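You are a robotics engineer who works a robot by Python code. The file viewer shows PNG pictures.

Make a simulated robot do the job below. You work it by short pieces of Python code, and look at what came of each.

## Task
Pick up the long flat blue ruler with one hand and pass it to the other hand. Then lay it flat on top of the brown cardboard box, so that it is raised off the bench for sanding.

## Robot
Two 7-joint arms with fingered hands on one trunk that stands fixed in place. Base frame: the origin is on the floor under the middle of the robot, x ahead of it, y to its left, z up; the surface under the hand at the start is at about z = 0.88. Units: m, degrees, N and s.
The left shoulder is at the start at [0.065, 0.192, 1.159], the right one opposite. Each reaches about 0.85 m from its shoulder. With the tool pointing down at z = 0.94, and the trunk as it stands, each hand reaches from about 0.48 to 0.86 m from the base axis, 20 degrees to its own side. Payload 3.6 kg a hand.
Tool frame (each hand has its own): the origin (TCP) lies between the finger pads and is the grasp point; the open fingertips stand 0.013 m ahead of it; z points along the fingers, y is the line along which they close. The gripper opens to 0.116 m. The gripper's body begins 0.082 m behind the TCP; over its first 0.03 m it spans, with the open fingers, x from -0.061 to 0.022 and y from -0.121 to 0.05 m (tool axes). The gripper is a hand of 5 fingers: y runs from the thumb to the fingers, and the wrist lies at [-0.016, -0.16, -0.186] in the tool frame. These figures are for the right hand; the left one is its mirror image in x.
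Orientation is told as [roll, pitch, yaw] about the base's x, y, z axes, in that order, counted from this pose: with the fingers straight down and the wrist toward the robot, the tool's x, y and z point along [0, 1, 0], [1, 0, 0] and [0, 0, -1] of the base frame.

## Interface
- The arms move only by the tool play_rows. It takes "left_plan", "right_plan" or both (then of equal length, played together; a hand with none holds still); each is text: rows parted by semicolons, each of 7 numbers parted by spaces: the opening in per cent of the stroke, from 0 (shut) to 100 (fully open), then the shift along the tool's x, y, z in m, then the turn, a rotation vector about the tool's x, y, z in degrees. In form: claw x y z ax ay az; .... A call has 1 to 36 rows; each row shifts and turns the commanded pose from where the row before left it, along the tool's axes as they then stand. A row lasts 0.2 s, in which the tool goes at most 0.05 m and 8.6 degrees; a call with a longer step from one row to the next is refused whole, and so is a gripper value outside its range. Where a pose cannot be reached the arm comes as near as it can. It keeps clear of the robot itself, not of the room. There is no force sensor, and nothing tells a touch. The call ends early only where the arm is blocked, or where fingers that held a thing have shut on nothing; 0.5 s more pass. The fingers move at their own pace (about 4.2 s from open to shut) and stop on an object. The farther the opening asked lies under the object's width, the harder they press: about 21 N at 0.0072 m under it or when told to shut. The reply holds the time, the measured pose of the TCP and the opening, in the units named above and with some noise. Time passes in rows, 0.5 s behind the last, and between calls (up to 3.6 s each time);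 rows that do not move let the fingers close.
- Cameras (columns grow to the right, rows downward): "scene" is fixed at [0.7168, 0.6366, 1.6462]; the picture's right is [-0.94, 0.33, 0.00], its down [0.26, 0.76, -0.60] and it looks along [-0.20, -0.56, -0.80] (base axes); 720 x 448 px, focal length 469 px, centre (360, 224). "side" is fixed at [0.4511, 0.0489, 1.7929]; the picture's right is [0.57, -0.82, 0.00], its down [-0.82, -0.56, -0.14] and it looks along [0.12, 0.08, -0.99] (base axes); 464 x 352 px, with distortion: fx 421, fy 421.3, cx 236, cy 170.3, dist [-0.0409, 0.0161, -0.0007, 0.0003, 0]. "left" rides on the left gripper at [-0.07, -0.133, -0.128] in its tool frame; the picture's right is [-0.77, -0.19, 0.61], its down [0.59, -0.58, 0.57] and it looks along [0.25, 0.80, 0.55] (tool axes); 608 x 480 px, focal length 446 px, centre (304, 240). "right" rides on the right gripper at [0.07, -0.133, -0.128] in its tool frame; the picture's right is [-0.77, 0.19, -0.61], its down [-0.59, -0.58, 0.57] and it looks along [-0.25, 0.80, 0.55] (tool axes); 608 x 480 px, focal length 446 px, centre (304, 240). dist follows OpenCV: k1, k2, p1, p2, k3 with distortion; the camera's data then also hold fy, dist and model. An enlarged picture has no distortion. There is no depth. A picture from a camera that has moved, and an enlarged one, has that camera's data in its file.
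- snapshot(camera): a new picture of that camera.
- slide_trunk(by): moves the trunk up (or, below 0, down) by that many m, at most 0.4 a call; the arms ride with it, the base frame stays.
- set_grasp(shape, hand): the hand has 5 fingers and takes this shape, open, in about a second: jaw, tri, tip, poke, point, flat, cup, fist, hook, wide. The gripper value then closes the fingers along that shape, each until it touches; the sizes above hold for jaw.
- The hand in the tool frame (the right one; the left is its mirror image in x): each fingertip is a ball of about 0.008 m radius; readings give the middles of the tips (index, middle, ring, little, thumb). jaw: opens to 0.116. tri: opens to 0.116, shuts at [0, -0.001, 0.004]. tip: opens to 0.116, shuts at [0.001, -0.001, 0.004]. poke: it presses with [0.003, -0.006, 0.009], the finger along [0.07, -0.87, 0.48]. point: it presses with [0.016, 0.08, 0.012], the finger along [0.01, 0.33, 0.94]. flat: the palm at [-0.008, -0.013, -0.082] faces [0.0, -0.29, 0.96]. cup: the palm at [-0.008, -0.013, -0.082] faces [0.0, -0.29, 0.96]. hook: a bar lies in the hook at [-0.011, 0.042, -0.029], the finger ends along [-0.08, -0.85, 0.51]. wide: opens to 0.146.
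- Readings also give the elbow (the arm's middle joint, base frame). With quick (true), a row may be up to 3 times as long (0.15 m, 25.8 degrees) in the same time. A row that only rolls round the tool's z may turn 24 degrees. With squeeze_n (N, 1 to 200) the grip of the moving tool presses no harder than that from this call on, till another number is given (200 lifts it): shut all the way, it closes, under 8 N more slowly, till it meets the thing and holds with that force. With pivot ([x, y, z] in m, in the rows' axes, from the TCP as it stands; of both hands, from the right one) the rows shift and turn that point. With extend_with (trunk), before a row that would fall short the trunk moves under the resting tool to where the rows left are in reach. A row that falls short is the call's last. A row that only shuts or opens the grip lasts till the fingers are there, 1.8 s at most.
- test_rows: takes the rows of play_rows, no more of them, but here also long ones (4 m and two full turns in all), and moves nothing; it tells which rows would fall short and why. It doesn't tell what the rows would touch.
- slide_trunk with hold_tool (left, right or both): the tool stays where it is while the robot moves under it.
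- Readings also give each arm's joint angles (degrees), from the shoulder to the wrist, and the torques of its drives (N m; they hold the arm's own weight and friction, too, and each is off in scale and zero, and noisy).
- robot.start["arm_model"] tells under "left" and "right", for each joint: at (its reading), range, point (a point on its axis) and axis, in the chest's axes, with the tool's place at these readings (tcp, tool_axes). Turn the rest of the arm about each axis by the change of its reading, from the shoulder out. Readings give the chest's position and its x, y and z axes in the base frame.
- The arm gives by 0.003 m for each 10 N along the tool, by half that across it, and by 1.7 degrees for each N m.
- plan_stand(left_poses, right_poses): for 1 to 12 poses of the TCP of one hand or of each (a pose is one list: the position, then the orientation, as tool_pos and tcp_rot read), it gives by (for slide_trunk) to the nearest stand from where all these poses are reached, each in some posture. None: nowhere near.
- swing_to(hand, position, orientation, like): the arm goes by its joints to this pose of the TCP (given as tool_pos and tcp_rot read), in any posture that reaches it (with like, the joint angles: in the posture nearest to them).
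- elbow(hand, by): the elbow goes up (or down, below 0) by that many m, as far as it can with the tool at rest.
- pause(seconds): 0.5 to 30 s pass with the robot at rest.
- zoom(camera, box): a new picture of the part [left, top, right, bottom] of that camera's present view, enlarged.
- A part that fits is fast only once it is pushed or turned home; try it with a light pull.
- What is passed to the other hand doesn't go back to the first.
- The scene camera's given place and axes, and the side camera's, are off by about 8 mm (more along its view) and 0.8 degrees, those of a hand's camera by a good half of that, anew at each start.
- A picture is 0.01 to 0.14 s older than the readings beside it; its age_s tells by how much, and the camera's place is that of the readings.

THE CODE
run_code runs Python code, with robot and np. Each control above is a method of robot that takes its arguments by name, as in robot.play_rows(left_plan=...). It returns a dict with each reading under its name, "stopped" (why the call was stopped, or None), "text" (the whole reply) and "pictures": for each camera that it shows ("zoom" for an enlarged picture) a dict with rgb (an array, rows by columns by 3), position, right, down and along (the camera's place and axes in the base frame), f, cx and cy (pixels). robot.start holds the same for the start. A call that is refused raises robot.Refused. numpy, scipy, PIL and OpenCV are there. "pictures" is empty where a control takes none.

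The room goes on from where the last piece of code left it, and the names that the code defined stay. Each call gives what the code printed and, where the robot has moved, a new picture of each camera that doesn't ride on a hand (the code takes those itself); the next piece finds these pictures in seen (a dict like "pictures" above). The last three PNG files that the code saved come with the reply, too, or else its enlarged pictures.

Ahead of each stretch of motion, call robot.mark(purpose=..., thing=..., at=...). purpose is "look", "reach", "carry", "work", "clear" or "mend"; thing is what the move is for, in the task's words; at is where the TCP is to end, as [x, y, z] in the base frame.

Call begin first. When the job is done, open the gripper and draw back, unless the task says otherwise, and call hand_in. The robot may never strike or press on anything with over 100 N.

Request:
begin()

```text
The code runs in /workdir/runs/start0.
time_s: 0.0
left_tool_pos: [0.4758, 0.3719, 1.1559]
left_tcp_rot: [0.1, 0.0, -0.1]
left_finger_gap: 0.116
left_shape: jaw
left_fingertips: [[-0.0094, 0.0662, 0.0049], [0.0095, 0.0659, 0.0047], [0.0283, 0.0662, 0.0001], [0.044, 0.0662, -0.0203], [-0.0002, -0.0665, 0.0041]]
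left_joint angles: [32.3, 74.5, 26.7, 116.1, 72.6, -100.4, 25.0]
left_joint torques: [9.77, 12.48, 4.9, -0.89, -0.5, 1.29, 0.01]
left_elbow: [0.1629, 0.485, 1.1128]
right_tool_pos: [0.5933, -0.0725, 1.1524]
right_tcp_rot: [0.0, 0.1, 0.1]
right_finger_gap: 0.1158
right_shape: jaw
right_fingertips: [[0.0089, 0.0663, 0.0047], [-0.0099, 0.0659, 0.005], [-0.0281, 0.0662, 0.0001], [-0.0441, 0.0662, -0.02], [-0.0005, -0.0668, 0.0048]]
right_joint angles: [85.6, 47.4, -36.9, 106.5, 51.0, -103.1, 59.2]
right_joint torques: [18.67, 7.33, 5.82, -0.04, -1.51, 0.7, -0.33]
right_elbow: [0.3584, -0.3212, 1.1826]
trunk travel left (down, up): [-0.352, 0.41]
chest position: [0.0342, 0.0001, 1.1581]
chest axes: [[0.9935, -0.0002, -0.1141], [0.0002, 1.0, -0.0002], [0.1141, 0.0002, 0.9935]]
at 0 s; pictures: scene, side
```

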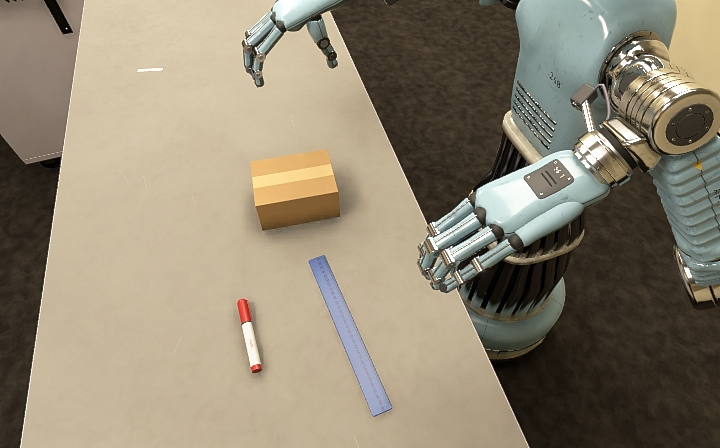

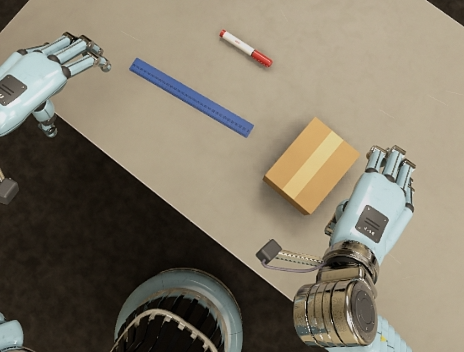

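```python
import json
s=robot.start
for k,v in s.items():
    if k not in('pictures','text'): print(k,v)
for c,p in s['pictures'].items():
    print(c,{k:v for k,v in p.items() if k!='rgb'})
from PIL import Image
z1=robot.zoom(camera='scene',box=[280,240,440,430])
z2=robot.zoom(camera='scene',box=[230,135,360,245])
z3=robot.zoom(camera='side',box=[115,40,275,160])
print(z1['text'])
print({k:v for k,v in z1['pictures']['zoom'].items() if k!='rgb'}, z1['pictures']['zoom']['rgb'].shape)
```

```text
stopped None
time_s 0.0
left_tool_pos [0.4758, 0.3719, 1.1559]
left_tcp_rot [0.1, 0.0, -0.1]
left_finger_gap 0.116
left_shape jaw
left_fingertips [[-0.0094, 0.0662, 0.0049], [0.0095, 0.0659, 0.0047], [0.0283, 0.0662, 0.0001], [0.044, 0.0662, -0.0203], [-0.0002, -0.0665, 0.0041]]
left_joint angles [32.3, 74.5, 26.7, 116.1, 72.6, -100.4, 25.0]
left_joint torques [9.77, 12.48, 4.9, -0.89, -0.5, 1.29, 0.01]
left_elbow [0.1629, 0.485, 1.1128]
right_tool_pos [0.5933, -0.0725, 1.1524]
right_tcp_rot [0.0, 0.1, 0.1]
right_finger_gap 0.1158
right_shape jaw
right_fingertips [[0.0089, 0.0663, 0.0047], [-0.0099, 0.0659, 0.005], [-0.0281, 0.0662, 0.0001], [-0.0441, 0.0662, -0.02], [-0.0005, -0.0668, 0.0048]]
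right_joint angles [85.6, 47.4, -36.9, 106.5, 51.0, -103.1, 59.2]
right_joint torques [18.67, 7.33, 5.82, -0.04, -1.51, 0.7, -0.33]
right_elbow [0.3584, -0.3212, 1.1826]
trunk travel left (down, up) [-0.352, 0.41]
chest position [0.0342, 0.0001, 1.1581]
chest axes [[0.9935, -0.0002, -0.1141], [0.0002, 1.0, -0.0002], [0.1141, 0.0002, 0.9935]]
arm_model {'left': {'at': [32.29, 74.46, 26.69, 116.12, 72.56, -100.42, 25.05], 'range': [[-66.0, 170.0], [-23.0, 147.0], [-147.0, 147.0], [2.0, 144.0], [-164.0, 164.0], [-115.0, 115.0], [-172.0, 172.0]], 'point': [[0.0196, 0.1243, 0.0001], [0.0303, 0.1914, 0.0031], [0.0574, 0.2793, -0.0145], [0.1366, 0.4842, -0.0312], [0.1853, 0.4704, 0.0512], [0.2576, 0.3888, 0.2138], [0.3024, 0.3888, 0.1819]], 'axis': [[0.0001, -0.9553, -0.2957], [0.8452, -0.158, 0.5106], [-0.2889, -0.9388, 0.1878], [0.7814, -0.3445, -0.5203], [-0.3694, 0.4166, -0.8306], [-0.2456, -0.9059, -0.3451], [-0.8146, -0.0001, 0.58]], 'slides': [False, False, False, False, False, False, False], 'tcp': [0.438, 0.3726, 0.047], 'tool_axes': [[0.0, 1.0, 0.0002], [0.9935, -0.0001, 0.1141], [0.1141, 0.0002, -0.9935]]}, 'right': {'at': [85.56, 47.42, -36.94, 106.48, 51.02, -103.12, 59.22], 'range': [[-66.0, 170.0], [-23.0, 147.0], [-147.0, 147.0], [2.0, 144.0], [-164.0, 164.0], [-115.0, 115.0], [-172.0, 172.0]], 'point': [[0.0196, -0.1248, 0.0001], [0.0396, -0.1874, 0.0178], [0.1203, -0.2343, 0.0257], [0.319, -0.3225, 0.0614], [0.3557, -0.2534, 0.1182], [0.3761, -0.0895, 0.2234], [0.4208, -0.0895, 0.1915]], 'axis': [[-0.0001, -0.9554, 0.2953], [-0.0771, -0.2944, -0.9526], [0.8614, -0.5007, 0.085], [-0.3549, -0.4737, 0.806], [0.1041, 0.8367, 0.5376], [0.499, -0.5115, 0.6995], [0.8143, 0.0005, -0.5805]], 'slides': [False, False, False, False, False, False, False], 'tcp': [0.5563, -0.0732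, 0.0565], 'tool_axes': [[-0.0006, 1.0, 0.0001], [0.9935, 0.0006, 0.1135], [0.1135, 0.0001, -0.9935]]}}
scene {'position': array([0.7168, 0.6366, 1.6462]), 'right': array([-0.944 ,  0.3299,  0.    ]), 'down': array([ 0.2648,  0.7576, -0.5965]), 'along': array([-0.1968, -0.5631, -0.8026]), 'f': 468.6, 'cx': 360.0, 'cy': 224.0, 'age_s': 0.083}
right {'position': array([ 0.4604, -0.0029,  1.2806]), 'right': array([ 0.1869, -0.7683,  0.6121]), 'down': array([-0.5767, -0.5903, -0.5648]), 'along': array([ 0.7953, -0.2474, -0.5535]), 'f': 445.6, 'cx': 304.0, 'cy': 240.0, 'age_s': 0.041}
left {'position': array([0.3433, 0.3033, 1.2828]), 'right': array([-0.1864, -0.7692, -0.6112]), 'down': array([-0.5767,  0.5893, -0.5659]), 'along': array([ 0.7954,  0.2469, -0.5534]), 'f': 445.6, 'cx': 304.0, 'cy': 240.0, 'age_s': 0.033}
side {'position': array([0.4511, 0.0489, 1.7929]), 'right': array([ 0.5661, -0.8244,  0.    ]), 'down': array([-0.8162, -0.5604, -0.1407]), 'along': array([ 0.116 ,  0.0797, -0.9901]), 'f': 421.0, 'cx': 236.0, 'cy': 170.3, 'fy': 421.3, 'dist': array([-0.0409,  0.0161, -0.0007,  0.0003,  0.    ]), 'model': 'radial', 'age_s': 0.075}
2.36 times; it has an f, cx and cy of its own
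{'position': array([0.7168, 0.6366, 1.6462]), 'right': array([-0.944 ,  0.3299,  0.    ]), 'down': array([ 0.2648,  0.7576, -0.5965]), 'along': array([-0.1968, -0.5631, -0.8026]), 'f': 1104.9, 'cx': 360.0, 'cy': -37.7, 'age_s': 0.083} (448, 720, 3)
at 0 s; pictures: 002_zoom.png, 003_zoom.png, 004_zoom.png
```

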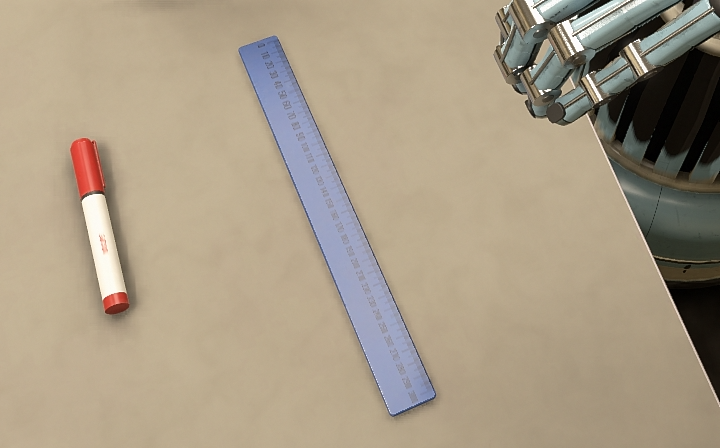

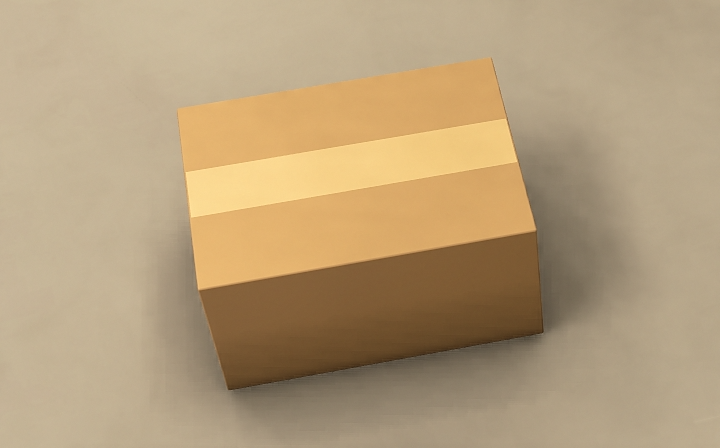

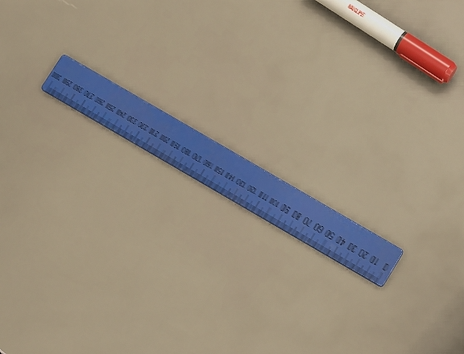

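```python
pl=robot.snapshot(camera='left')['pictures']['left']
pr=robot.snapshot(camera='right')['pictures']['right']
Image.fromarray(pl['rgb']).save('l0.png');Image.fromarray(pr['rgb']).save('r0.png')
z4=robot.zoom(camera='side',box=[245,110,385,220])
Image.fromarray(z4['pictures']['zoom']['rgb']).save('z4.png')
```

```text
at 0 s; pictures: l0.png, r0.png, z4.png
```

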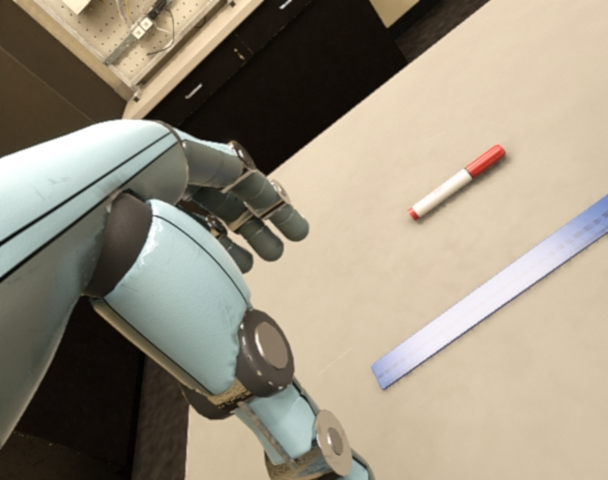

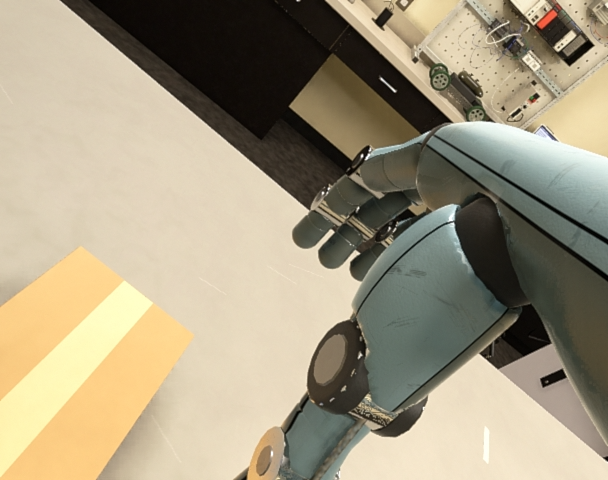

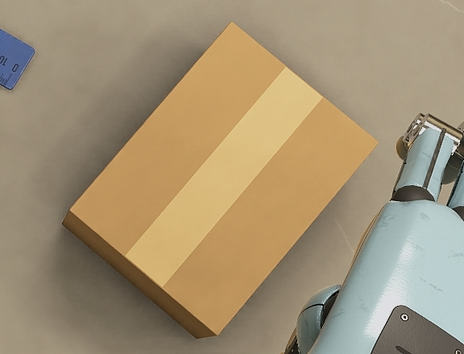

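```python
def ray(p,u,v):
    d=np.array(p['along'])+np.array(p['right'])*(u-p['cx'])/p['f']+np.array(p['down'])*(v-p['cy'])/p.get('fy',p['f'])
    return np.array(p['position']),d/np.linalg.norm(d)
def onz(p,u,v,z):
    o,d=ray(p,u,v); return o+d*(z-o[2])/d[2]
def tri(*obs):
    A=np.zeros((3,3));b=np.zeros(3);R=[]
    for p,u,v in obs:
        o,d=ray(p,u,v);M=np.eye(3)-np.outer(d,d);A+=M;b+=M@o;R.append((o,M))
    x=np.linalg.solve(A,b)
    return x,[np.linalg.norm(M@(x-o)) for o,M in R]
def proj(p,x):
    d=np.array(x)-p['position'];z=d@p['along']
    return np.array([p['cx']+p['f']*(d@p['right'])/z,p['cy']+p.get('fy',p['f'])*(d@p['down'])/z])
np.set_printoptions(precision=4,suppress=True)
Z1,Z2,Z3,Z4=[z['pictures']['zoom'] for z in(z1,z2,z3,z4)]
print('ruler')
print(tri((Z1,238,47),(Z3,404,249)))
print(tri((Z1,276,35),(Z3,382,288)))
print(tri((Z1,391,416),(Z3,63,53),(pl,371,366)))
print(tri((Z1,437,397),(Z3,41,89),(pl,383,390)))
print('box')
print(tri((Z2,199,290),(Z4,232,21),(pr,80,246)))
print(tri((Z2,178,109),(Z4,378,142),(pr,193,336)))
print(tri((Z2,492,57),(Z4,217,335)))
print(tri((Z2,536,231),(Z4,69,209)))
print('bottom',tri((Z2,543,332),(Z4,62,224)))
for z in (0.88,):
    print([onz(Z1,*q,z) for q in [(238,47),(276,35),(391,416),(437,397)]])
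    print([onz(Z3,*q,z) for q in [(404,249),(382,288),(63,53),(41,89)]])
    print([onz(pl,*q,z) for q in [(371,366),(383,390)]])
    print([onz(Z2,*q,z) for q in [(228,389),(543,332)]])
a=robot.zoom(camera='scene',box=[355,385,415,425])
b=robot.zoom(camera='left',box=[350,330,450,410])
c=robot.zoom(camera='scene',box=[290,245,350,285])
```

```text
ruler
(array([0.658 , 0.1486, 0.8868]), [np.float64(0.006580303772761762), np.float64(0.006580303772761994)])
(array([0.6246, 0.1456, 0.883 ]), [np.float64(0.006012666708603292), np.float64(0.0060126667086032905)])
(array([0.6395, 0.4553, 0.8857]), [np.float64(0.007763521216238099), np.float64(0.003995618168356131), np.float64(0.005357969240034313)])
(array([0.6066, 0.4531, 0.884 ]), [np.float64(0.008393315811399708), np.float64(0.0036827129214775777), np.float64(0.005845682785325508)])
box
(array([0.7249, 0.0462, 0.955 ]), [np.float64(0.004814063896822953), np.float64(0.008042451158107386), np.float64(0.0035770926396377282)])
(array([ 0.7113, -0.074 ,  0.9537]), [np.float64(0.005120833209065782), np.float64(0.008344691750292444), np.float64(0.0037953696318421943)])
(array([ 0.5541, -0.0521,  0.9611]), [np.float64(0.006241805435917824), np.float64(0.006241805435917768)])
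(array([0.5678, 0.0659, 0.9606]), [np.float64(0.005820361067657546), np.float64(0.005820361067657277)])
bottom (array([0.5676, 0.0657, 0.8821]), [np.float64(0.00633915814817178), np.float64(0.0063391581481716044)])
[array([0.6515, 0.1476, 0.88  ]), array([0.6189, 0.1466, 0.88  ]), array([0.633, 0.459, 0.88 ]), array([0.5998, 0.4578, 0.88  ])]
[array([0.6658, 0.1469, 0.88  ]), array([0.6308, 0.1436, 0.88  ]), array([0.6448, 0.4581, 0.88  ]), array([0.611 , 0.4548, 0.88  ])]
[array([0.6456, 0.4523, 0.88  ]), array([0.6119, 0.4493, 0.88  ])]
[array([0.7197, 0.0497, 0.88  ]), array([0.5616, 0.0672, 0.88  ])]
at 0 s; pictures: 008_zoom.png, 009_zoom.png, 010_zoom.png
```

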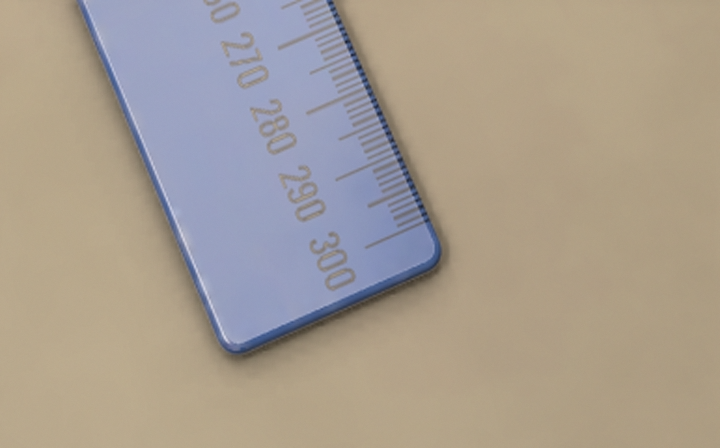

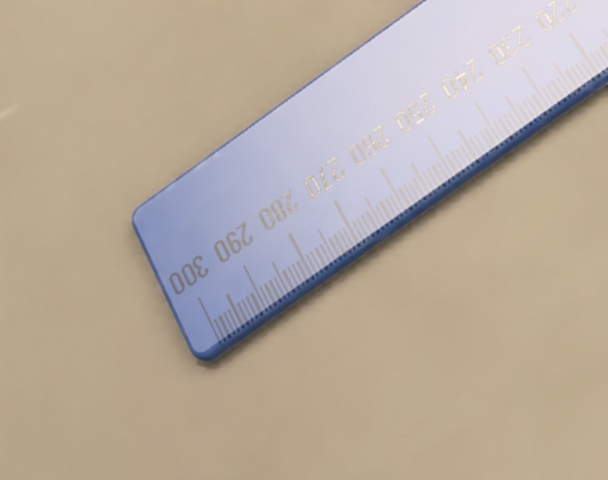

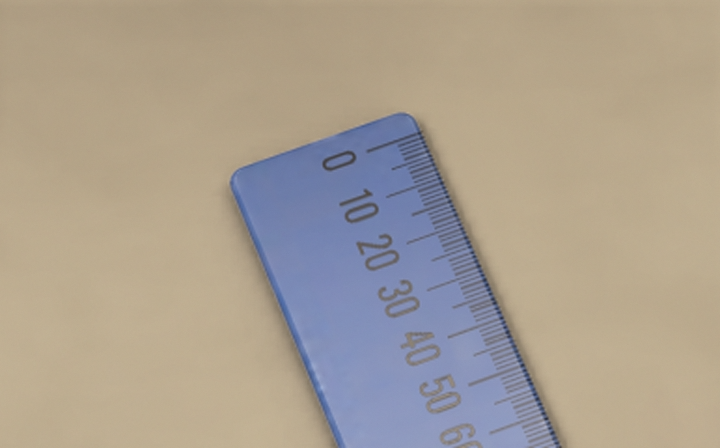

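```python
from scipy.spatial.transform import Rotation as Rot, Slerp
R0=np.array([[0,1,0],[1,0,0],[0,0,-1.]]).T
def RR(rpy): return Rot.from_euler('xyz',rpy,degrees=True).as_matrix()@R0
def rpy(R): return Rot.from_matrix(R@R0.T).as_euler('xyz',degrees=True)
def rows(p0,Ra,seq):
    out=[];p=np.array(p0,float);R=Ra
    for g,q,Q in seq:
        d=R.T@(np.array(q)-p);w=Rot.from_matrix(R.T@Q).as_rotvec(degrees=True)
        out.append('%.1f %.5f %.5f %.5f %.3f %.3f %.3f'%(g,*d,*w));p=np.array(q,float);R=Q
    return '; '.join(out)
L0=(np.array(s['left_tool_pos']),RR(s['left_tcp_rot']));Rr0=(np.array(s['right_tool_pos']),RR(s['right_tcp_rot']))
for sep,tilt in[(0.19,0),(0.16,12),(0.14,12),(0.10,0)]:
    r=robot.test_rows(left_plan=rows(*L0,[(50,[0.63,0.34,0.893],RR([0,0,3.5])),(30,[0.62,0.10,1.05],RR([0,0,0])),(30,[0.62,0.10,1.05],RR([0,0,0]))]),
      right_plan=rows(*Rr0,[(100,*Rr0),(60,[0.62,0.10-sep,1.11],RR([tilt,0,0])),(60,[0.62,0.10-sep,1.05],RR([tilt,0,0]))]))
    print(sep,tilt,r['text'])
r=robot.test_rows(left_plan=rows(*L0,[(50,[0.63,0.31,0.893],RR([0,0,3.5])),(30,[0.64,0.0,1.05],RR([0,0,-95])),(30,[0.64,0.0,1.05],RR([0,0,-95]))]),
      right_plan=rows(*Rr0,[(100,*Rr0),(60,[0.53,-0.05,1.11],RR([0,0,85])),(60,[0.53,0.01,1.05],RR([0,0,85]))]))
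print(r['text'])
a=robot.zoom(camera='side',box=[240,130,430,330])
b=robot.zoom(camera='side',box=[245,225,335,290])
c=robot.zoom(camera='scene',box=[400,70,660,300])
```

```text
0.19 0 every row is in reach
left fingertips at the last pose, as now bent (base frame): [[0.686, 0.092, 1.046], [0.686, 0.111, 1.046], [0.686, 0.129, 1.051], [0.686, 0.145, 1.071], [0.553, 0.101, 1.047]]
right fingertips at the last pose, as now bent (base frame): [[0.686, -0.082, 1.045], [0.686, -0.101, 1.045], [0.686, -0.119, 1.05], [0.686, -0.135, 1.07], [0.553, -0.09, 1.046]]
0.16 12 every row is in reach
left fingertips at the last pose, as now bent (base frame): [[0.686, 0.092, 1.046], [0.686, 0.111, 1.046], [0.686, 0.129, 1.051], [0.686, 0.145, 1.071], [0.553, 0.101, 1.047]]
right fingertips at the last pose, as now bent (base frame): [[0.686, -0.051, 1.047], [0.686, -0.069, 1.043], [0.686, -0.088, 1.044], [0.686, -0.108, 1.06], [0.553, -0.06, 1.046]]
0.14 12 every row is in reach
left fingertips at the last pose, as now bent (base frame): [[0.686, 0.092, 1.046], [0.686, 0.111, 1.046], [0.686, 0.129, 1.051], [0.686, 0.145, 1.071], [0.553, 0.101, 1.047]]
right fingertips at the last pose, as now bent (base frame): [[0.686, -0.031, 1.047], [0.686, -0.049, 1.043], [0.686, -0.068, 1.044], [0.686, -0.088, 1.06], [0.553, -0.04, 1.046]]
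0.1 0 right hand would fall short: row 3 (row 3: the arm would meet the other arm; short by 0.06 m and 0.0 degrees; another posture of the arm reaches the last pose; with extend_with the robot looks for a place from which the rows are in reach)
left fingertips at the last pose, as now bent (base frame): [[0.686, 0.092, 1.046], [0.686, 0.111, 1.046], [0.686, 0.129, 1.051], [0.686, 0.145, 1.071], [0.553, 0.101, 1.047]]
right fingertips at the last pose, as now bent (base frame): [[0.687, 0.008, 1.045], [0.686, -0.011, 1.045], [0.686, -0.029, 1.05], [0.686, -0.045, 1.07], [0.554, 0.0, 1.046]]
every row is in reach
left fingertips at the last pose, as now bent (base frame): [[0.625, -0.064, 1.046], [0.644, -0.066, 1.046], [0.662, -0.067, 1.051], [0.678, -0.068, 1.071], [0.646, 0.068, 1.047]]
right fingertips at the last pose, as now bent (base frame): [[0.527, 0.076, 1.045], [0.546, 0.075, 1.045], [0.564, 0.073, 1.05], [0.58, 0.071, 1.07], [0.525, -0.057, 1.046]]
at 0 s; pictures: scene, side, 016_zoom.png, 017_zoom.png, 018_zoom.png
```

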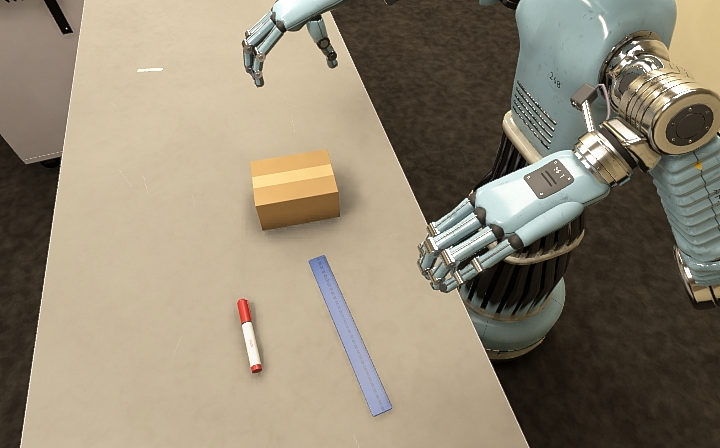

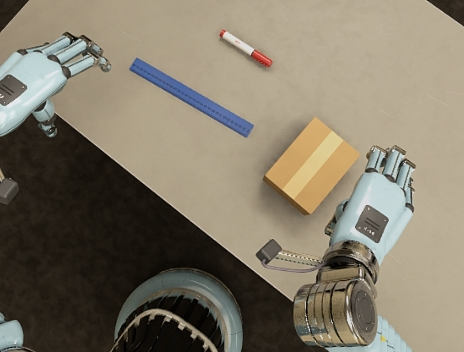

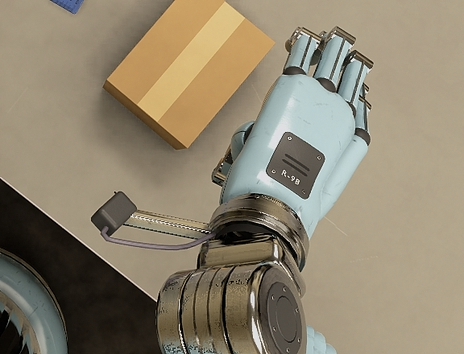

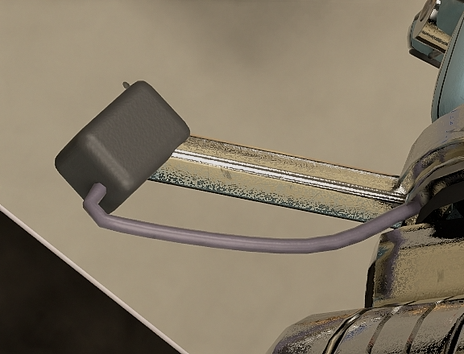

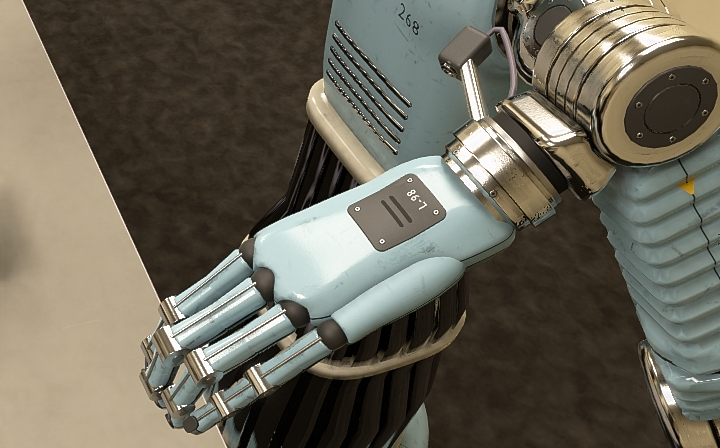

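```python
from PIL import ImageDraw
def zoom(c,b): return robot.zoom(camera=c,box=[int(x) for x in b])['pictures']['zoom']
def snap(c): return robot.snapshot(camera=c)['pictures'][c]
def pose(r,h): return np.array(r[h+'_tool_pos']),RR(r[h+'_tcp_rot'])
def tips(r,h):
    p,R=pose(r,h); return p+np.array(r[h+'_fingertips'])@R.T
def draw(p,name,balls=(),lines=(),pts=()):
    im=Image.fromarray(p['rgb']).convert('RGB');d=ImageDraw.Draw(im)
    for x in balls:
        u,v=proj(p,x);rr=p['f']*0.008/((x-p['position'])@p['along']);d.ellipse([u-rr,v-rr,u+rr,v+rr],outline=(255,0,0))
    for L in lines:
        d.line([tuple(proj(p,x)) for x in L],fill=(0,255,0))
    for u,v in pts: d.point([u,v],fill=(255,0,255))
    im.save(name)
A={}
A['l_tips']=zoom('left',[210,185,330,280])
A['r_tips']=zoom('right',[278,195,398,290])
A['l_r1']=zoom('left',[355,290,495,400]);A['l_r2']=zoom('left',[450,185,608,330]);A['l_m']=zoom('left',[395,135,515,230])
A['r_b']=zoom('right',[0,230,220,400])
draw(A['l_tips'],'a.png',tips(s,'left'));draw(A['r_tips'],'b.png',tips(s,'right'));draw(A['l_m'],'c.png')
rr=robot.snapshot(camera='left');print(rr.keys());print(rr['text'])
for k in A: print(k,A[k]['position'],A[k]['along'],A[k]['f'],A[k]['cx'],A[k]['cy'])
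```

```text
dict_keys(['stopped', 'text', 'taken', 'pictures'])
taken
l_tips [0.3433 0.3033 1.2828] [ 0.7954  0.2469 -0.5534] 2251.4 475.8 277.9
r_tips [ 0.4604 -0.0029  1.2806] [ 0.7953 -0.2474 -0.5535] 2251.4 132.2 227.4
l_r1 [0.3433 0.3033 1.2828] [ 0.7954  0.2469 -0.5534] 1935.1 -221.5 -216.0
l_r2 [0.3433 0.3033 1.2828] [ 0.7954  0.2469 -0.5534] 1475.1 -398.3 182.1
l_m [0.3433 0.3033 1.2828] [ 0.7954  0.2469 -0.5534] 2251.4 -458.9 530.5
r_b [ 0.4604 -0.0029  1.2806] [ 0.7953 -0.2474 -0.5535] 1231.4 840.1 32.7
at 0 s; pictures: a.png, b.png, c.png
```

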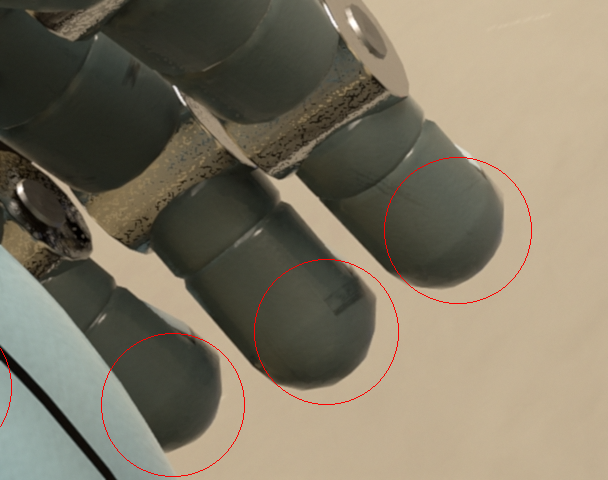

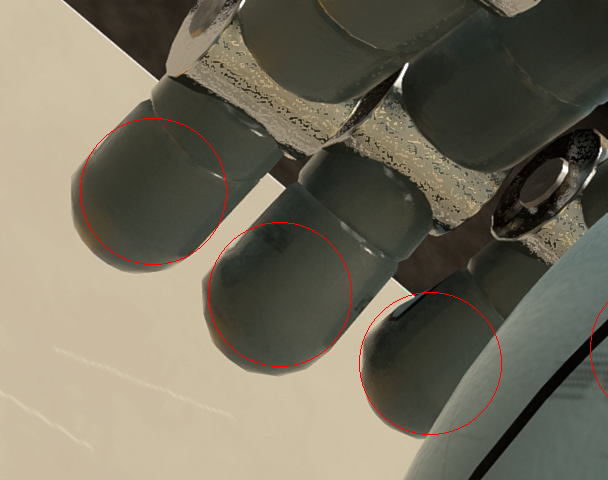

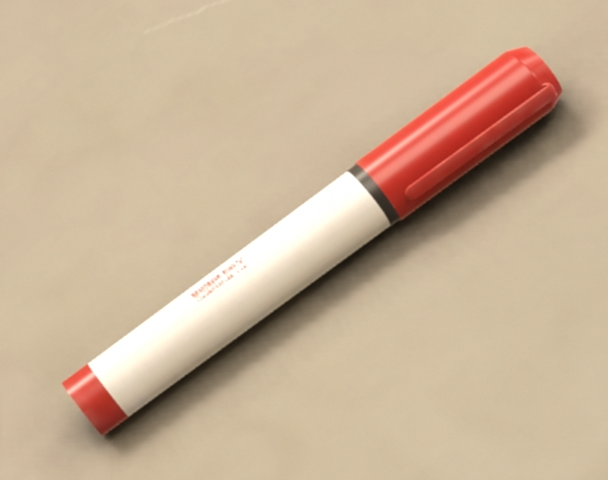

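```python
def ease(t): return 0.5-0.5*np.cos(np.pi*t)
def bez(P,t):
    P=[np.array(p,float) for p in P]
    while len(P)>1: P=[(1-t)*a+t*b for a,b in zip(P,P[1:])]
    return P[0]
def path(P,Ra,Rb,g0,g1,n,rs=(0,1),gs=(0,1)):
    w=Rot.from_matrix(Rb@Ra.T).as_rotvec();out=[]
    for i in range(1,n+1):
        t=i/n;tr=ease(np.clip((t-rs[0])/(rs[1]-rs[0]),0,1));tg=np.clip((t-gs[0])/(gs[1]-gs[0]),0,1)
        out.append((g0+(g1-g0)*tg,bez(P,ease(t)),Rot.from_rotvec(w*tr).as_matrix()@Ra))
    return out
cmd={'left':L0,'right':Rr0};log=[]
def play(left=None,right=None,test=False,**kw):
    a={}
    if left: a['left_plan']=rows(*cmd['left'],left)
    if right: a['right_plan']=rows(*cmd['right'],right)
    if test: return robot.test_rows(**a)['text']
    r=robot.play_rows(**a,**kw)
    if left: cmd['left']=left[-1][1:]
    if right: cmd['right']=right[-1][1:]
    log.append(r);print(r['text']);return r
Rg=RR([0,0,3.7]);pre=np.array([0.634,0.303,0.935])
seq=path([L0[0],[0.625,0.307,1.05],pre],L0[1],Rg,100,52,13,gs=(0,0.85))
t=play(left=seq,test=True);print(t)
if t.startswith('every'):
    robot.mark(purpose='reach',thing='long flat blue ruler',at=[0.634,0.303,0.893])
    r1=play(left=seq)
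    B={'l':snap('left')}
    draw(B['l'],'a.png',tips(r1,'left'))
```

```text
every row is in reach
left fingertips at the last pose, as now bent (base frame): [[0.7, 0.299, 0.93], [0.699, 0.318, 0.93], [0.697, 0.336, 0.935], [0.696, 0.352, 0.955], [0.566, 0.299, 0.931]]
time_s: 3.7
left_tool_pos: [0.6333, 0.3032, 0.9356]
left_tcp_rot: [0.0, 0.1, 3.5]
left_finger_gap: 0.0606
left_shape: jaw
left_fingertips: [[-0.0078, 0.0384, 0.004], [0.0094, 0.0386, 0.0041], [0.0273, 0.0391, -0.0009], [0.0447, 0.0426, -0.0157], [-0.0007, -0.0384, 0.0049]]
left_joint angles: [37.1, 54.6, -12.5, 101.8, 38.5, -72.7, 32.1]
left_joint torques: [14.48, 10.74, 6.47, 2.31, -0.67, 1.14, 0.04]
left_elbow: [0.2247, 0.4187, 1.0183]
right_tool_pos: [0.5937, -0.0724, 1.152]
right_tcp_rot: [0.0, 0.1, 0.1]
right_finger_gap: 0.1158
right_shape: jaw
right_fingertips: [[0.0089, 0.0663, 0.0047], [-0.0099, 0.0659, 0.005], [-0.0281, 0.0662, 0.0001], [-0.0441, 0.0662, -0.02], [-0.0005, -0.0668, 0.0048]]
right_joint angles: [85.6, 47.4, -36.9, 106.4, 51.0, -103.1, 59.2]
right_joint torques: [18.51, 7.01, 5.74, 0.13, -1.48, 0.65, -0.36]
right_elbow: [0.3595, -0.3225, 1.1845]
left joints allow a turn about the tool's z of: [70.0, -60.0]
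trunk travel left (down, up): [-0.352, 0.41]
chest position: [0.035, 0.0009, 1.1593]
chest axes: [[0.9934, 0.0, -0.1146], [0.0, 1.0, -0.0002], [0.1146, 0.0002, 0.9934]]
at 4 s; pictures: scene, side, a.png
```

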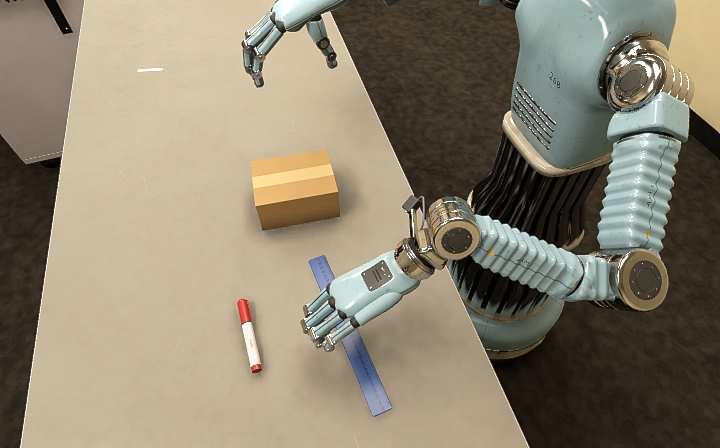

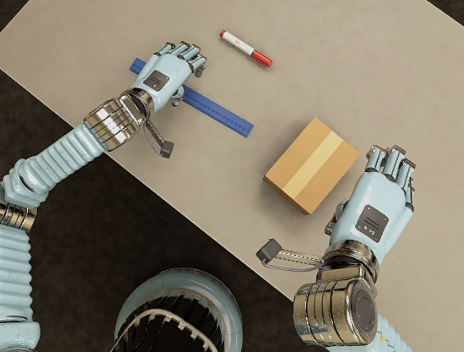

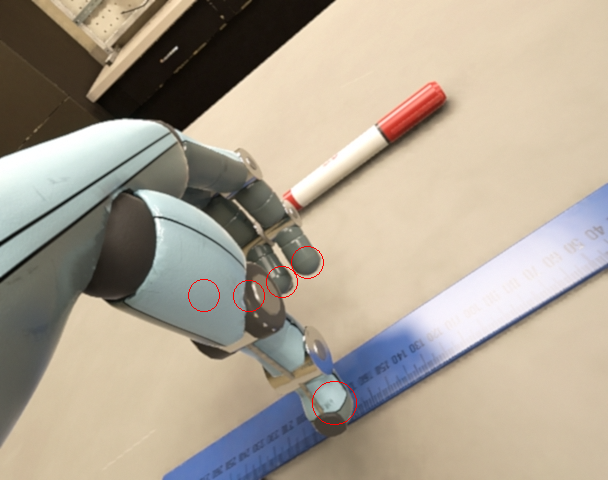

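```python
B['th']=zoom('left',[270,345,400,450]);B['ix']=zoom('left',[245,215,355,305]);B['m']=zoom('left',[275,70,465,220])
B['r1']=zoom('left',[340,290,480,420]);B['r2']=zoom('left',[460,180,608,330]);B['r3']=zoom('left',[150,370,330,480])
B['sc']=zoom('scene',[285,280,405,360]);B['si']=zoom('side',[145,40,235,115])
draw(B['th'],'a.png',tips(r1,'left'));draw(B['ix'],'b.png',tips(r1,'left'));draw(B['m'],'c.png')
```

```text
at 4 s; pictures: a.png, b.png, c.png
```

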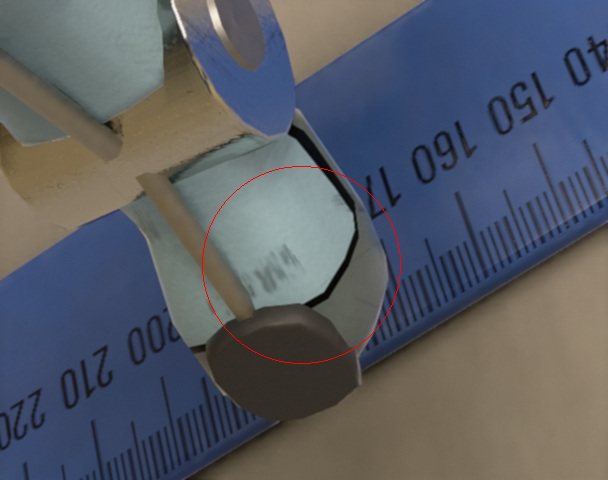

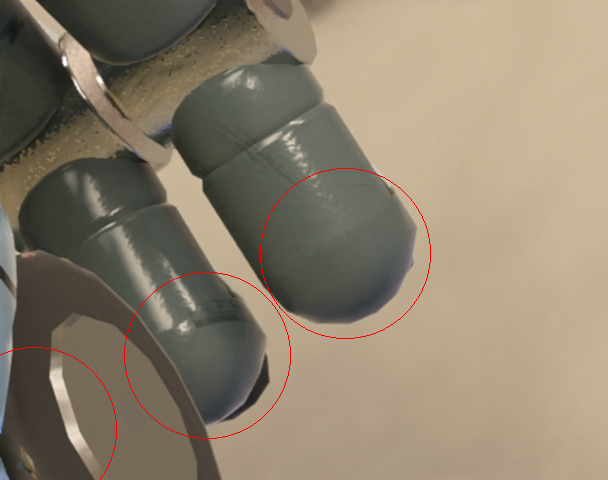

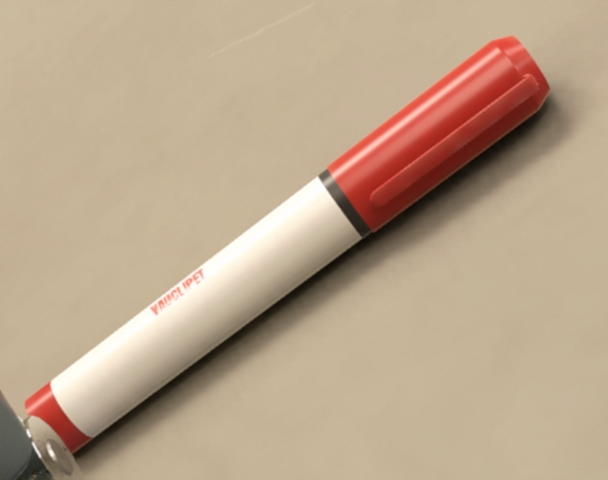

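```python
draw(B['sc'],'a.png',tips(r1,'left'));draw(B['si'],'b.png',tips(r1,'left'))
B['scr']=zoom('scene',[230,15,350,95]);draw(B['scr'],'c.png',tips(r1,'right'))
```

```text
at 4 s; pictures: a.png, b.png, c.png
```

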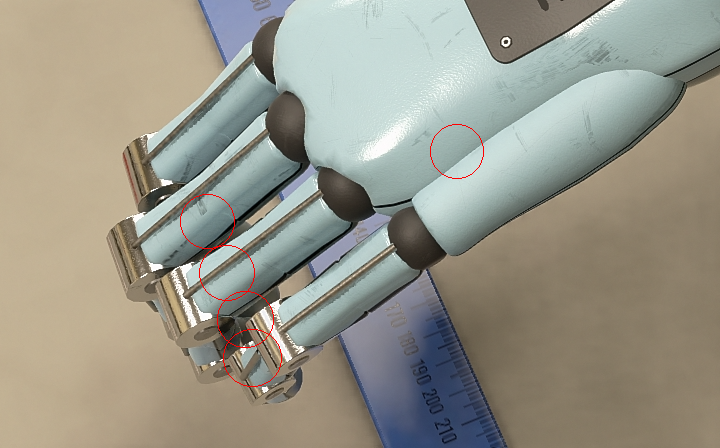

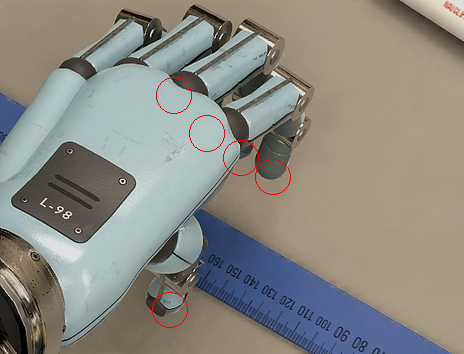

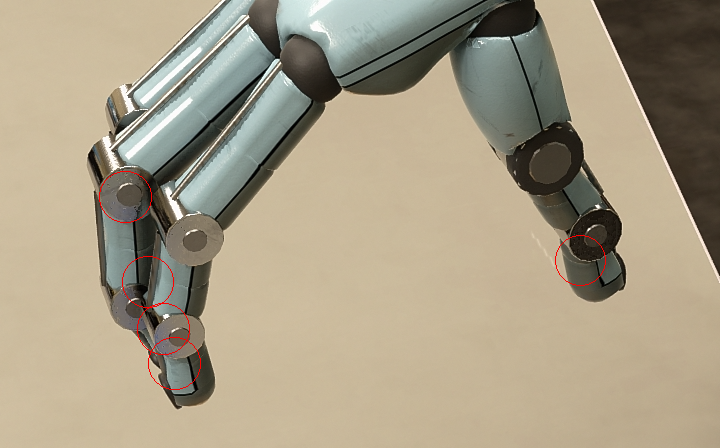

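```python
B['t1']=zoom('left',[530,215,608,280]);B['t2']=zoom('left',[190,420,270,480]);B['t3']=zoom('side',[225,105,265,145])
B['t4']=zoom('side',[122,50,162,85])
draw(B['t1'],'a.png');draw(B['t2'],'b.png');Image.fromarray(np.hstack([B['t3']['rgb'],B['t4']['rgb']])).save('c.png')
```

```text
at 4 s; pictures: a.png, b.png, c.png
```

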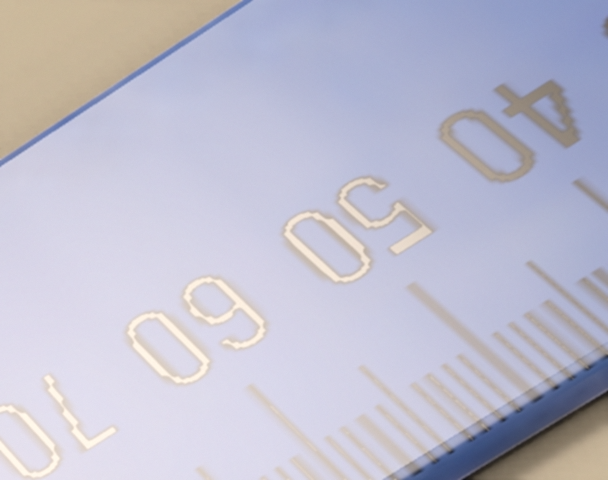

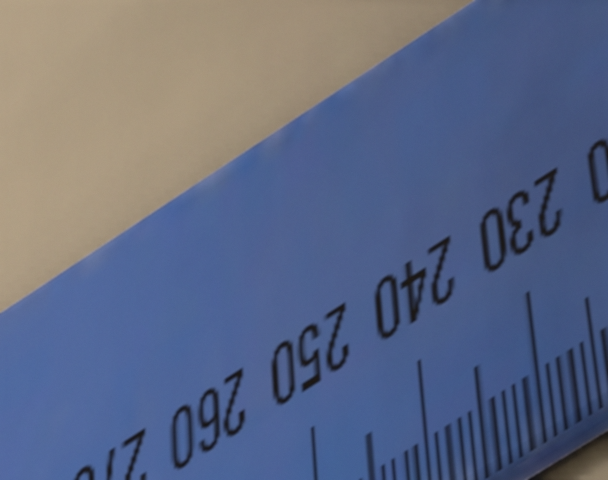

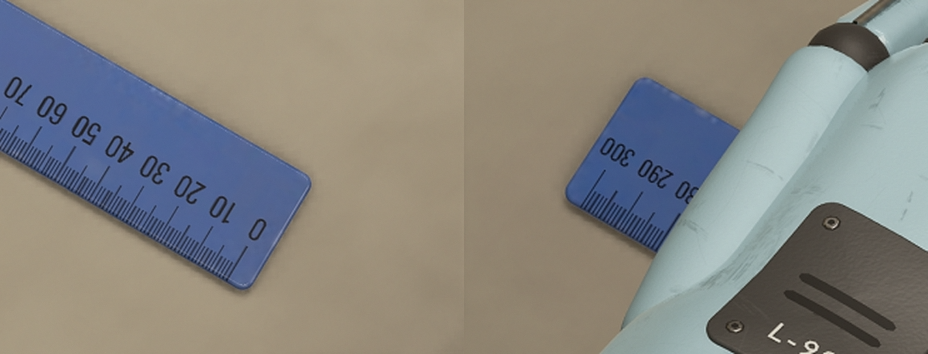

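```python
from scipy.optimize import least_squares
def mk(p,box,W,H):
    q={k:p[k] for k in('position','right','down','along')};sc=min(W/(box[2]-box[0]),H/(box[3]-box[1]))
    q['f']=p['f']*sc;q['cx']=W/2+(p['cx']-(box[0]+box[2])/2)*sc;q['cy']=H/2+(p['cy']-(box[1]+box[3])/2)*sc;return q
Sa=mk(s['pictures']['scene'],[355,385,415,425],720,448);Sc=mk(s['pictures']['scene'],[290,245,350,285],720,448);Lb=mk(pl,[350,330,450,410],608,480)
cams=['scene','side','left','right']
def corr(p,e):
    C=np.array([p['right'],p['down'],p['along']]).T;C2=C@Rot.from_rotvec(e[3:]).as_matrix()
    q=dict(p);q['position']=p['position']+C@e[:3];q['right'],q['down'],q['along']=C2.T;return q
ticks=[('scene',Sa,300,366,247),('scene',Sa,290,336,180),('scene',Sa,280,307,114),('scene',Sc,0,367,151),('scene',Sc,10,386,196),('scene',Sc,20,407,243),
('left',Lb,300,200,298),('left',Lb,290,247,266),('left',Lb,280,292,234),('left',Lb,270,338,202),
('left',B['th'],150,535,144),('left',B['th'],200,163,378),('left',B['th'],210,92,420),('left',B['t2'],230,528,292),('left',B['t2'],240,419,361),('left',B['t2'],250,313,427),
('left',B['t1'],40,577,180),('left',B['t1'],50,411,284),('left',B['t1'],60,251,385),
('side',B['t3'],0,247,247),('side',B['t3'],50,75,146),('side',B['t4'],300,604-464,170)]
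free={'m1':[('left',A['l_m'],370,197.5),('left',B['m'],341,206.5),('scene',Z1,93,196),('side',Z3,399,40)],
'm2':[('left',A['l_m'],108.5,389.5),('left',B['m'],72,409)],
'scr':[('left',A['l_m'],144,33),('left',B['m'],211,54)],
'b1':[('scene',Z2,199,290),('side',Z4,232,21),('right',pr,80.5,246)],
'b2':[('scene',Z2,178,109),('side',Z4,378,142),('right',pr,193,336)],
'b3':[('scene',Z2,492,57),('side',Z4,217,335)],'b4':[('scene',Z2,536,231),('side',Z4,69,209)],'b4b':[('scene',Z2,543,332),('side',Z4,62,224)]}
T0l,T0r,T1l=tips(s,'left'),tips(s,'right'),tips(r1,'left')
known=[('left',A['l_tips'],T0l[0],433,218),('left',A['l_tips'],T0l[1],305,318),('left',B['ix'],T1l[0],332,240),('left',B['th'],T1l[4],284,278),
('right',A['r_tips'],T0r[0],144,199),('right',A['r_tips'],T0r[1],274,303),('right',A['r_tips'],T0r[2],432,367),
('side',B['si'],T1l[0],271,163),('side',B['si'],T1l[4],166,299),('scene',B['scr'],T0r[0],189,380),('scene',B['scr'],T0r[4],596,276)]
names=list(free);x0=np.r_[np.zeros(24),0.626,0.302,0.884,np.radians(3.6),1.0,np.concatenate([tri(*[o[1:] for o in free[n]])[0] for n in names])]
def res(x):
    E={c:x[6*i:6*i+6] for i,c in enumerate(cams)};o=[]
    for c in cams:
        k=1 if c in cams[:2] else .55
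        o+=list(E[c][:3]/(np.array([.006,.006,.01])*k))+list(E[c][3:]/np.radians(.6*k))
    def add(c,p,X,u,v,sg):
        q=corr(p,E[c]);o.extend((proj(q,X)-[u,v])*((X-q['position'])@q['along'])/q['f']/sg)
    d=np.array([-np.sin(x[27]),np.cos(x[27]),0])
    for c,p,m,u,v in ticks: add(c,p,x[24:27]+d*(m-150)/1000*x[28],u,v,.0006)
    F={n:x[29+3*i:32+3*i] for i,n in enumerate(names)}
    for n in names:
        for c,p,u,v in free[n]: add(c,p,F[n],u,v,.001)
    for c,p,X,u,v in known: add(c,p,X,u,v,.001)
    o+=[(x[28]-1)/.02]+[(F[n][2]-F['b1'][2])/.0003 for n in('b2','b3','b4')]+[(F['b4b'][2]-F['scr'][2])/.0005,(x[26]-F['scr'][2]-.004)/.001]
    return np.array(o)
f=least_squares(res,x0,x_scale='jac');x=f.x;sd=np.sqrt(np.diag(np.linalg.inv(f.jac.T@f.jac)))
E={c:x[6*i:6*i+6] for i,c in enumerate(cams)}
print(f.cost,len(f.fun));print(E);print(x[24:29],np.degrees(x[27]),sd[24:29])
F={n:x[29+3*i:32+3*i] for i,n in enumerate(names)};print(F)
zt=x[26];d=np.array([-np.sin(x[27]),np.cos(x[27]),0]);nrm=np.array([d[1],-d[0],0])
for nm,c,p,u,v,z in[('far','left',B['t1'],0,160,zt),('far','left',B['t1'],245,0,zt),('far','left',B['t2'],0,312,zt),('far','left',B['t2'],474,0,zt),('near top','left',B['t1'],500,415,zt),('near bottom','left',B['t1'],530,440,zt-.004),('near bottom','left',B['t2'],570,455,zt-.004),
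  ('side far','side',B['t3'],0,0,zt),('side far','side',B['t3'],300,170,zt),('side near','side',B['t3'],0,152,zt-.002),('end0','side',B['t3'],282,237,zt),('end300','side',B['t4'],600-464,135,zt)]:
    X=onz(corr(p,E[c]),u,v,z)-x[24:27];print(nm,round(X@nrm,4),round(X@d,4))
```

```text
13.567830908998275 136
{'scene': array([-0.0046, -0.0022,  0.0049,  0.0037, -0.0027,  0.0067]), 'side': array([ 0.0012,  0.0007,  0.0004, -0.0073, -0.0022,  0.0097]), 'left': array([ 0.0015, -0.0007,  0.0032, -0.0073,  0.0013,  0.0067]), 'right': array([ 0.0002, -0.    ,  0.0102,  0.0027,  0.0052,  0.0023])}
[0.6247 0.2947 0.8845 0.0561 0.9968] 3.2159208265033046 [0.0007 0.0006 0.001  0.0029 0.003 ]
{'m1': array([0.7923, 0.2361, 0.8919]), 'm2': array([0.7941, 0.3144, 0.89  ]), 'scr': array([0.9247, 0.2452, 0.8808]), 'b1': array([0.7237, 0.0409, 0.9604]), 'b2': array([ 0.7093, -0.0767,  0.9604]), 'b3': array([ 0.552 , -0.0583,  0.9604]), 'b4': array([0.5665, 0.0599, 0.9604]), 'b4b': array([0.5662, 0.0591, 0.8809])}
far 0.023 -0.0888
far 0.0229 -0.1055
far 0.0231 0.1312
far 0.0231 0.0816
near top -0.0097 -0.0977
near bottom -0.0094 -0.0987
near bottom -0.0095 0.081
side far 0.0228 -0.0641
side far 0.0235 -0.151
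side near -0.0104 -0.0839
end0 0.0065 -0.1558
end300 0.0067 0.1547
at 4 s; pictures: none, as the robot has not moved
```

```python
Rg=RR([0,0,3.3]);gp=np.array([0.6313,0.2985,0.8928])
seq=path([pre,[0.6313,0.2985,0.91],gp],cmd['left'][1],Rg,52,38,6,gs=(0,0.7))
r2=play(left=seq)
C={'l':snap('left'),'z':zoom('left',[250,230,400,420]),'si':zoom('side',[160,65,215,115])}
def ruler_lines(c,yaw=3.2,R=None):
    R=Rot.from_euler('z',yaw,degrees=True).as_matrix() if R is None else R
    return [[np.array(c)+R@[a*.0165,b*.1553,.002] for a,b in[(1,-1),(1,0),(1,1),(-1,1),(-1,0),(-1,-1),(1,-1)]]]
RL=ruler_lines([0.6312,0.2946,0.8825])
draw(corr(C['l'],E['left']),'a.png',tips(r2,'left'),RL);draw(corr(C['z'],E['left']),'b.png',tips(r2,'left'),RL);draw(corr(C['si'],E['side']),'c.png',tips(r2,'left'),RL)
```

```text
time_s: 5.4
left_tool_pos: [0.6314, 0.2985, 0.8937]
left_tcp_rot: [-0.1, 0.2, 3.7]
left_finger_gap: 0.0426
left_shape: jaw
left_fingertips: [[-0.009, 0.0287, 0.0051], [0.0107, 0.0309, 0.0043], [0.0276, 0.0308, -0.0005], [0.0438, 0.0345, -0.0157], [0.0004, -0.0294, 0.0042]]
left_joint angles: [33.4, 52.1, -14.1, 101.0, 34.4, -68.5, 32.9]
left_joint torques: [14.1, 10.41, 6.34, 2.69, -0.61, 1.23, 0.02]
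left_elbow: [0.2151, 0.4154, 0.9992]
right_tool_pos: [0.5936, -0.0722, 1.1521]
right_tcp_rot: [0.0, 0.1, 0.1]
right_finger_gap: 0.1158
right_shape: jaw
right_fingertips: [[0.0089, 0.0663, 0.0047], [-0.0099, 0.0659, 0.005], [-0.0281, 0.0662, 0.0001], [-0.0441, 0.0662, -0.02], [-0.0005, -0.0668, 0.0048]]
right_joint angles: [85.6, 47.4, -36.9, 106.4, 51.0, -103.1, 59.2]
right_joint torques: [18.63, 7.51, 5.36, 0.33, -1.51, 0.67, -0.27]
right_elbow: [0.3595, -0.3225, 1.1845]
left joints allow a turn about the tool's z of: [70.0, -70.0]
trunk travel left (down, up): [-0.352, 0.41]
chest position: [0.0349, 0.0009, 1.1593]
chest axes: [[0.9934, 0.0, -0.1145], [0.0, 1.0, -0.0002], [0.1145, 0.0002, 0.9934]]
at 5 s; pictures: scene, side, a.png, b.png, c.png
```

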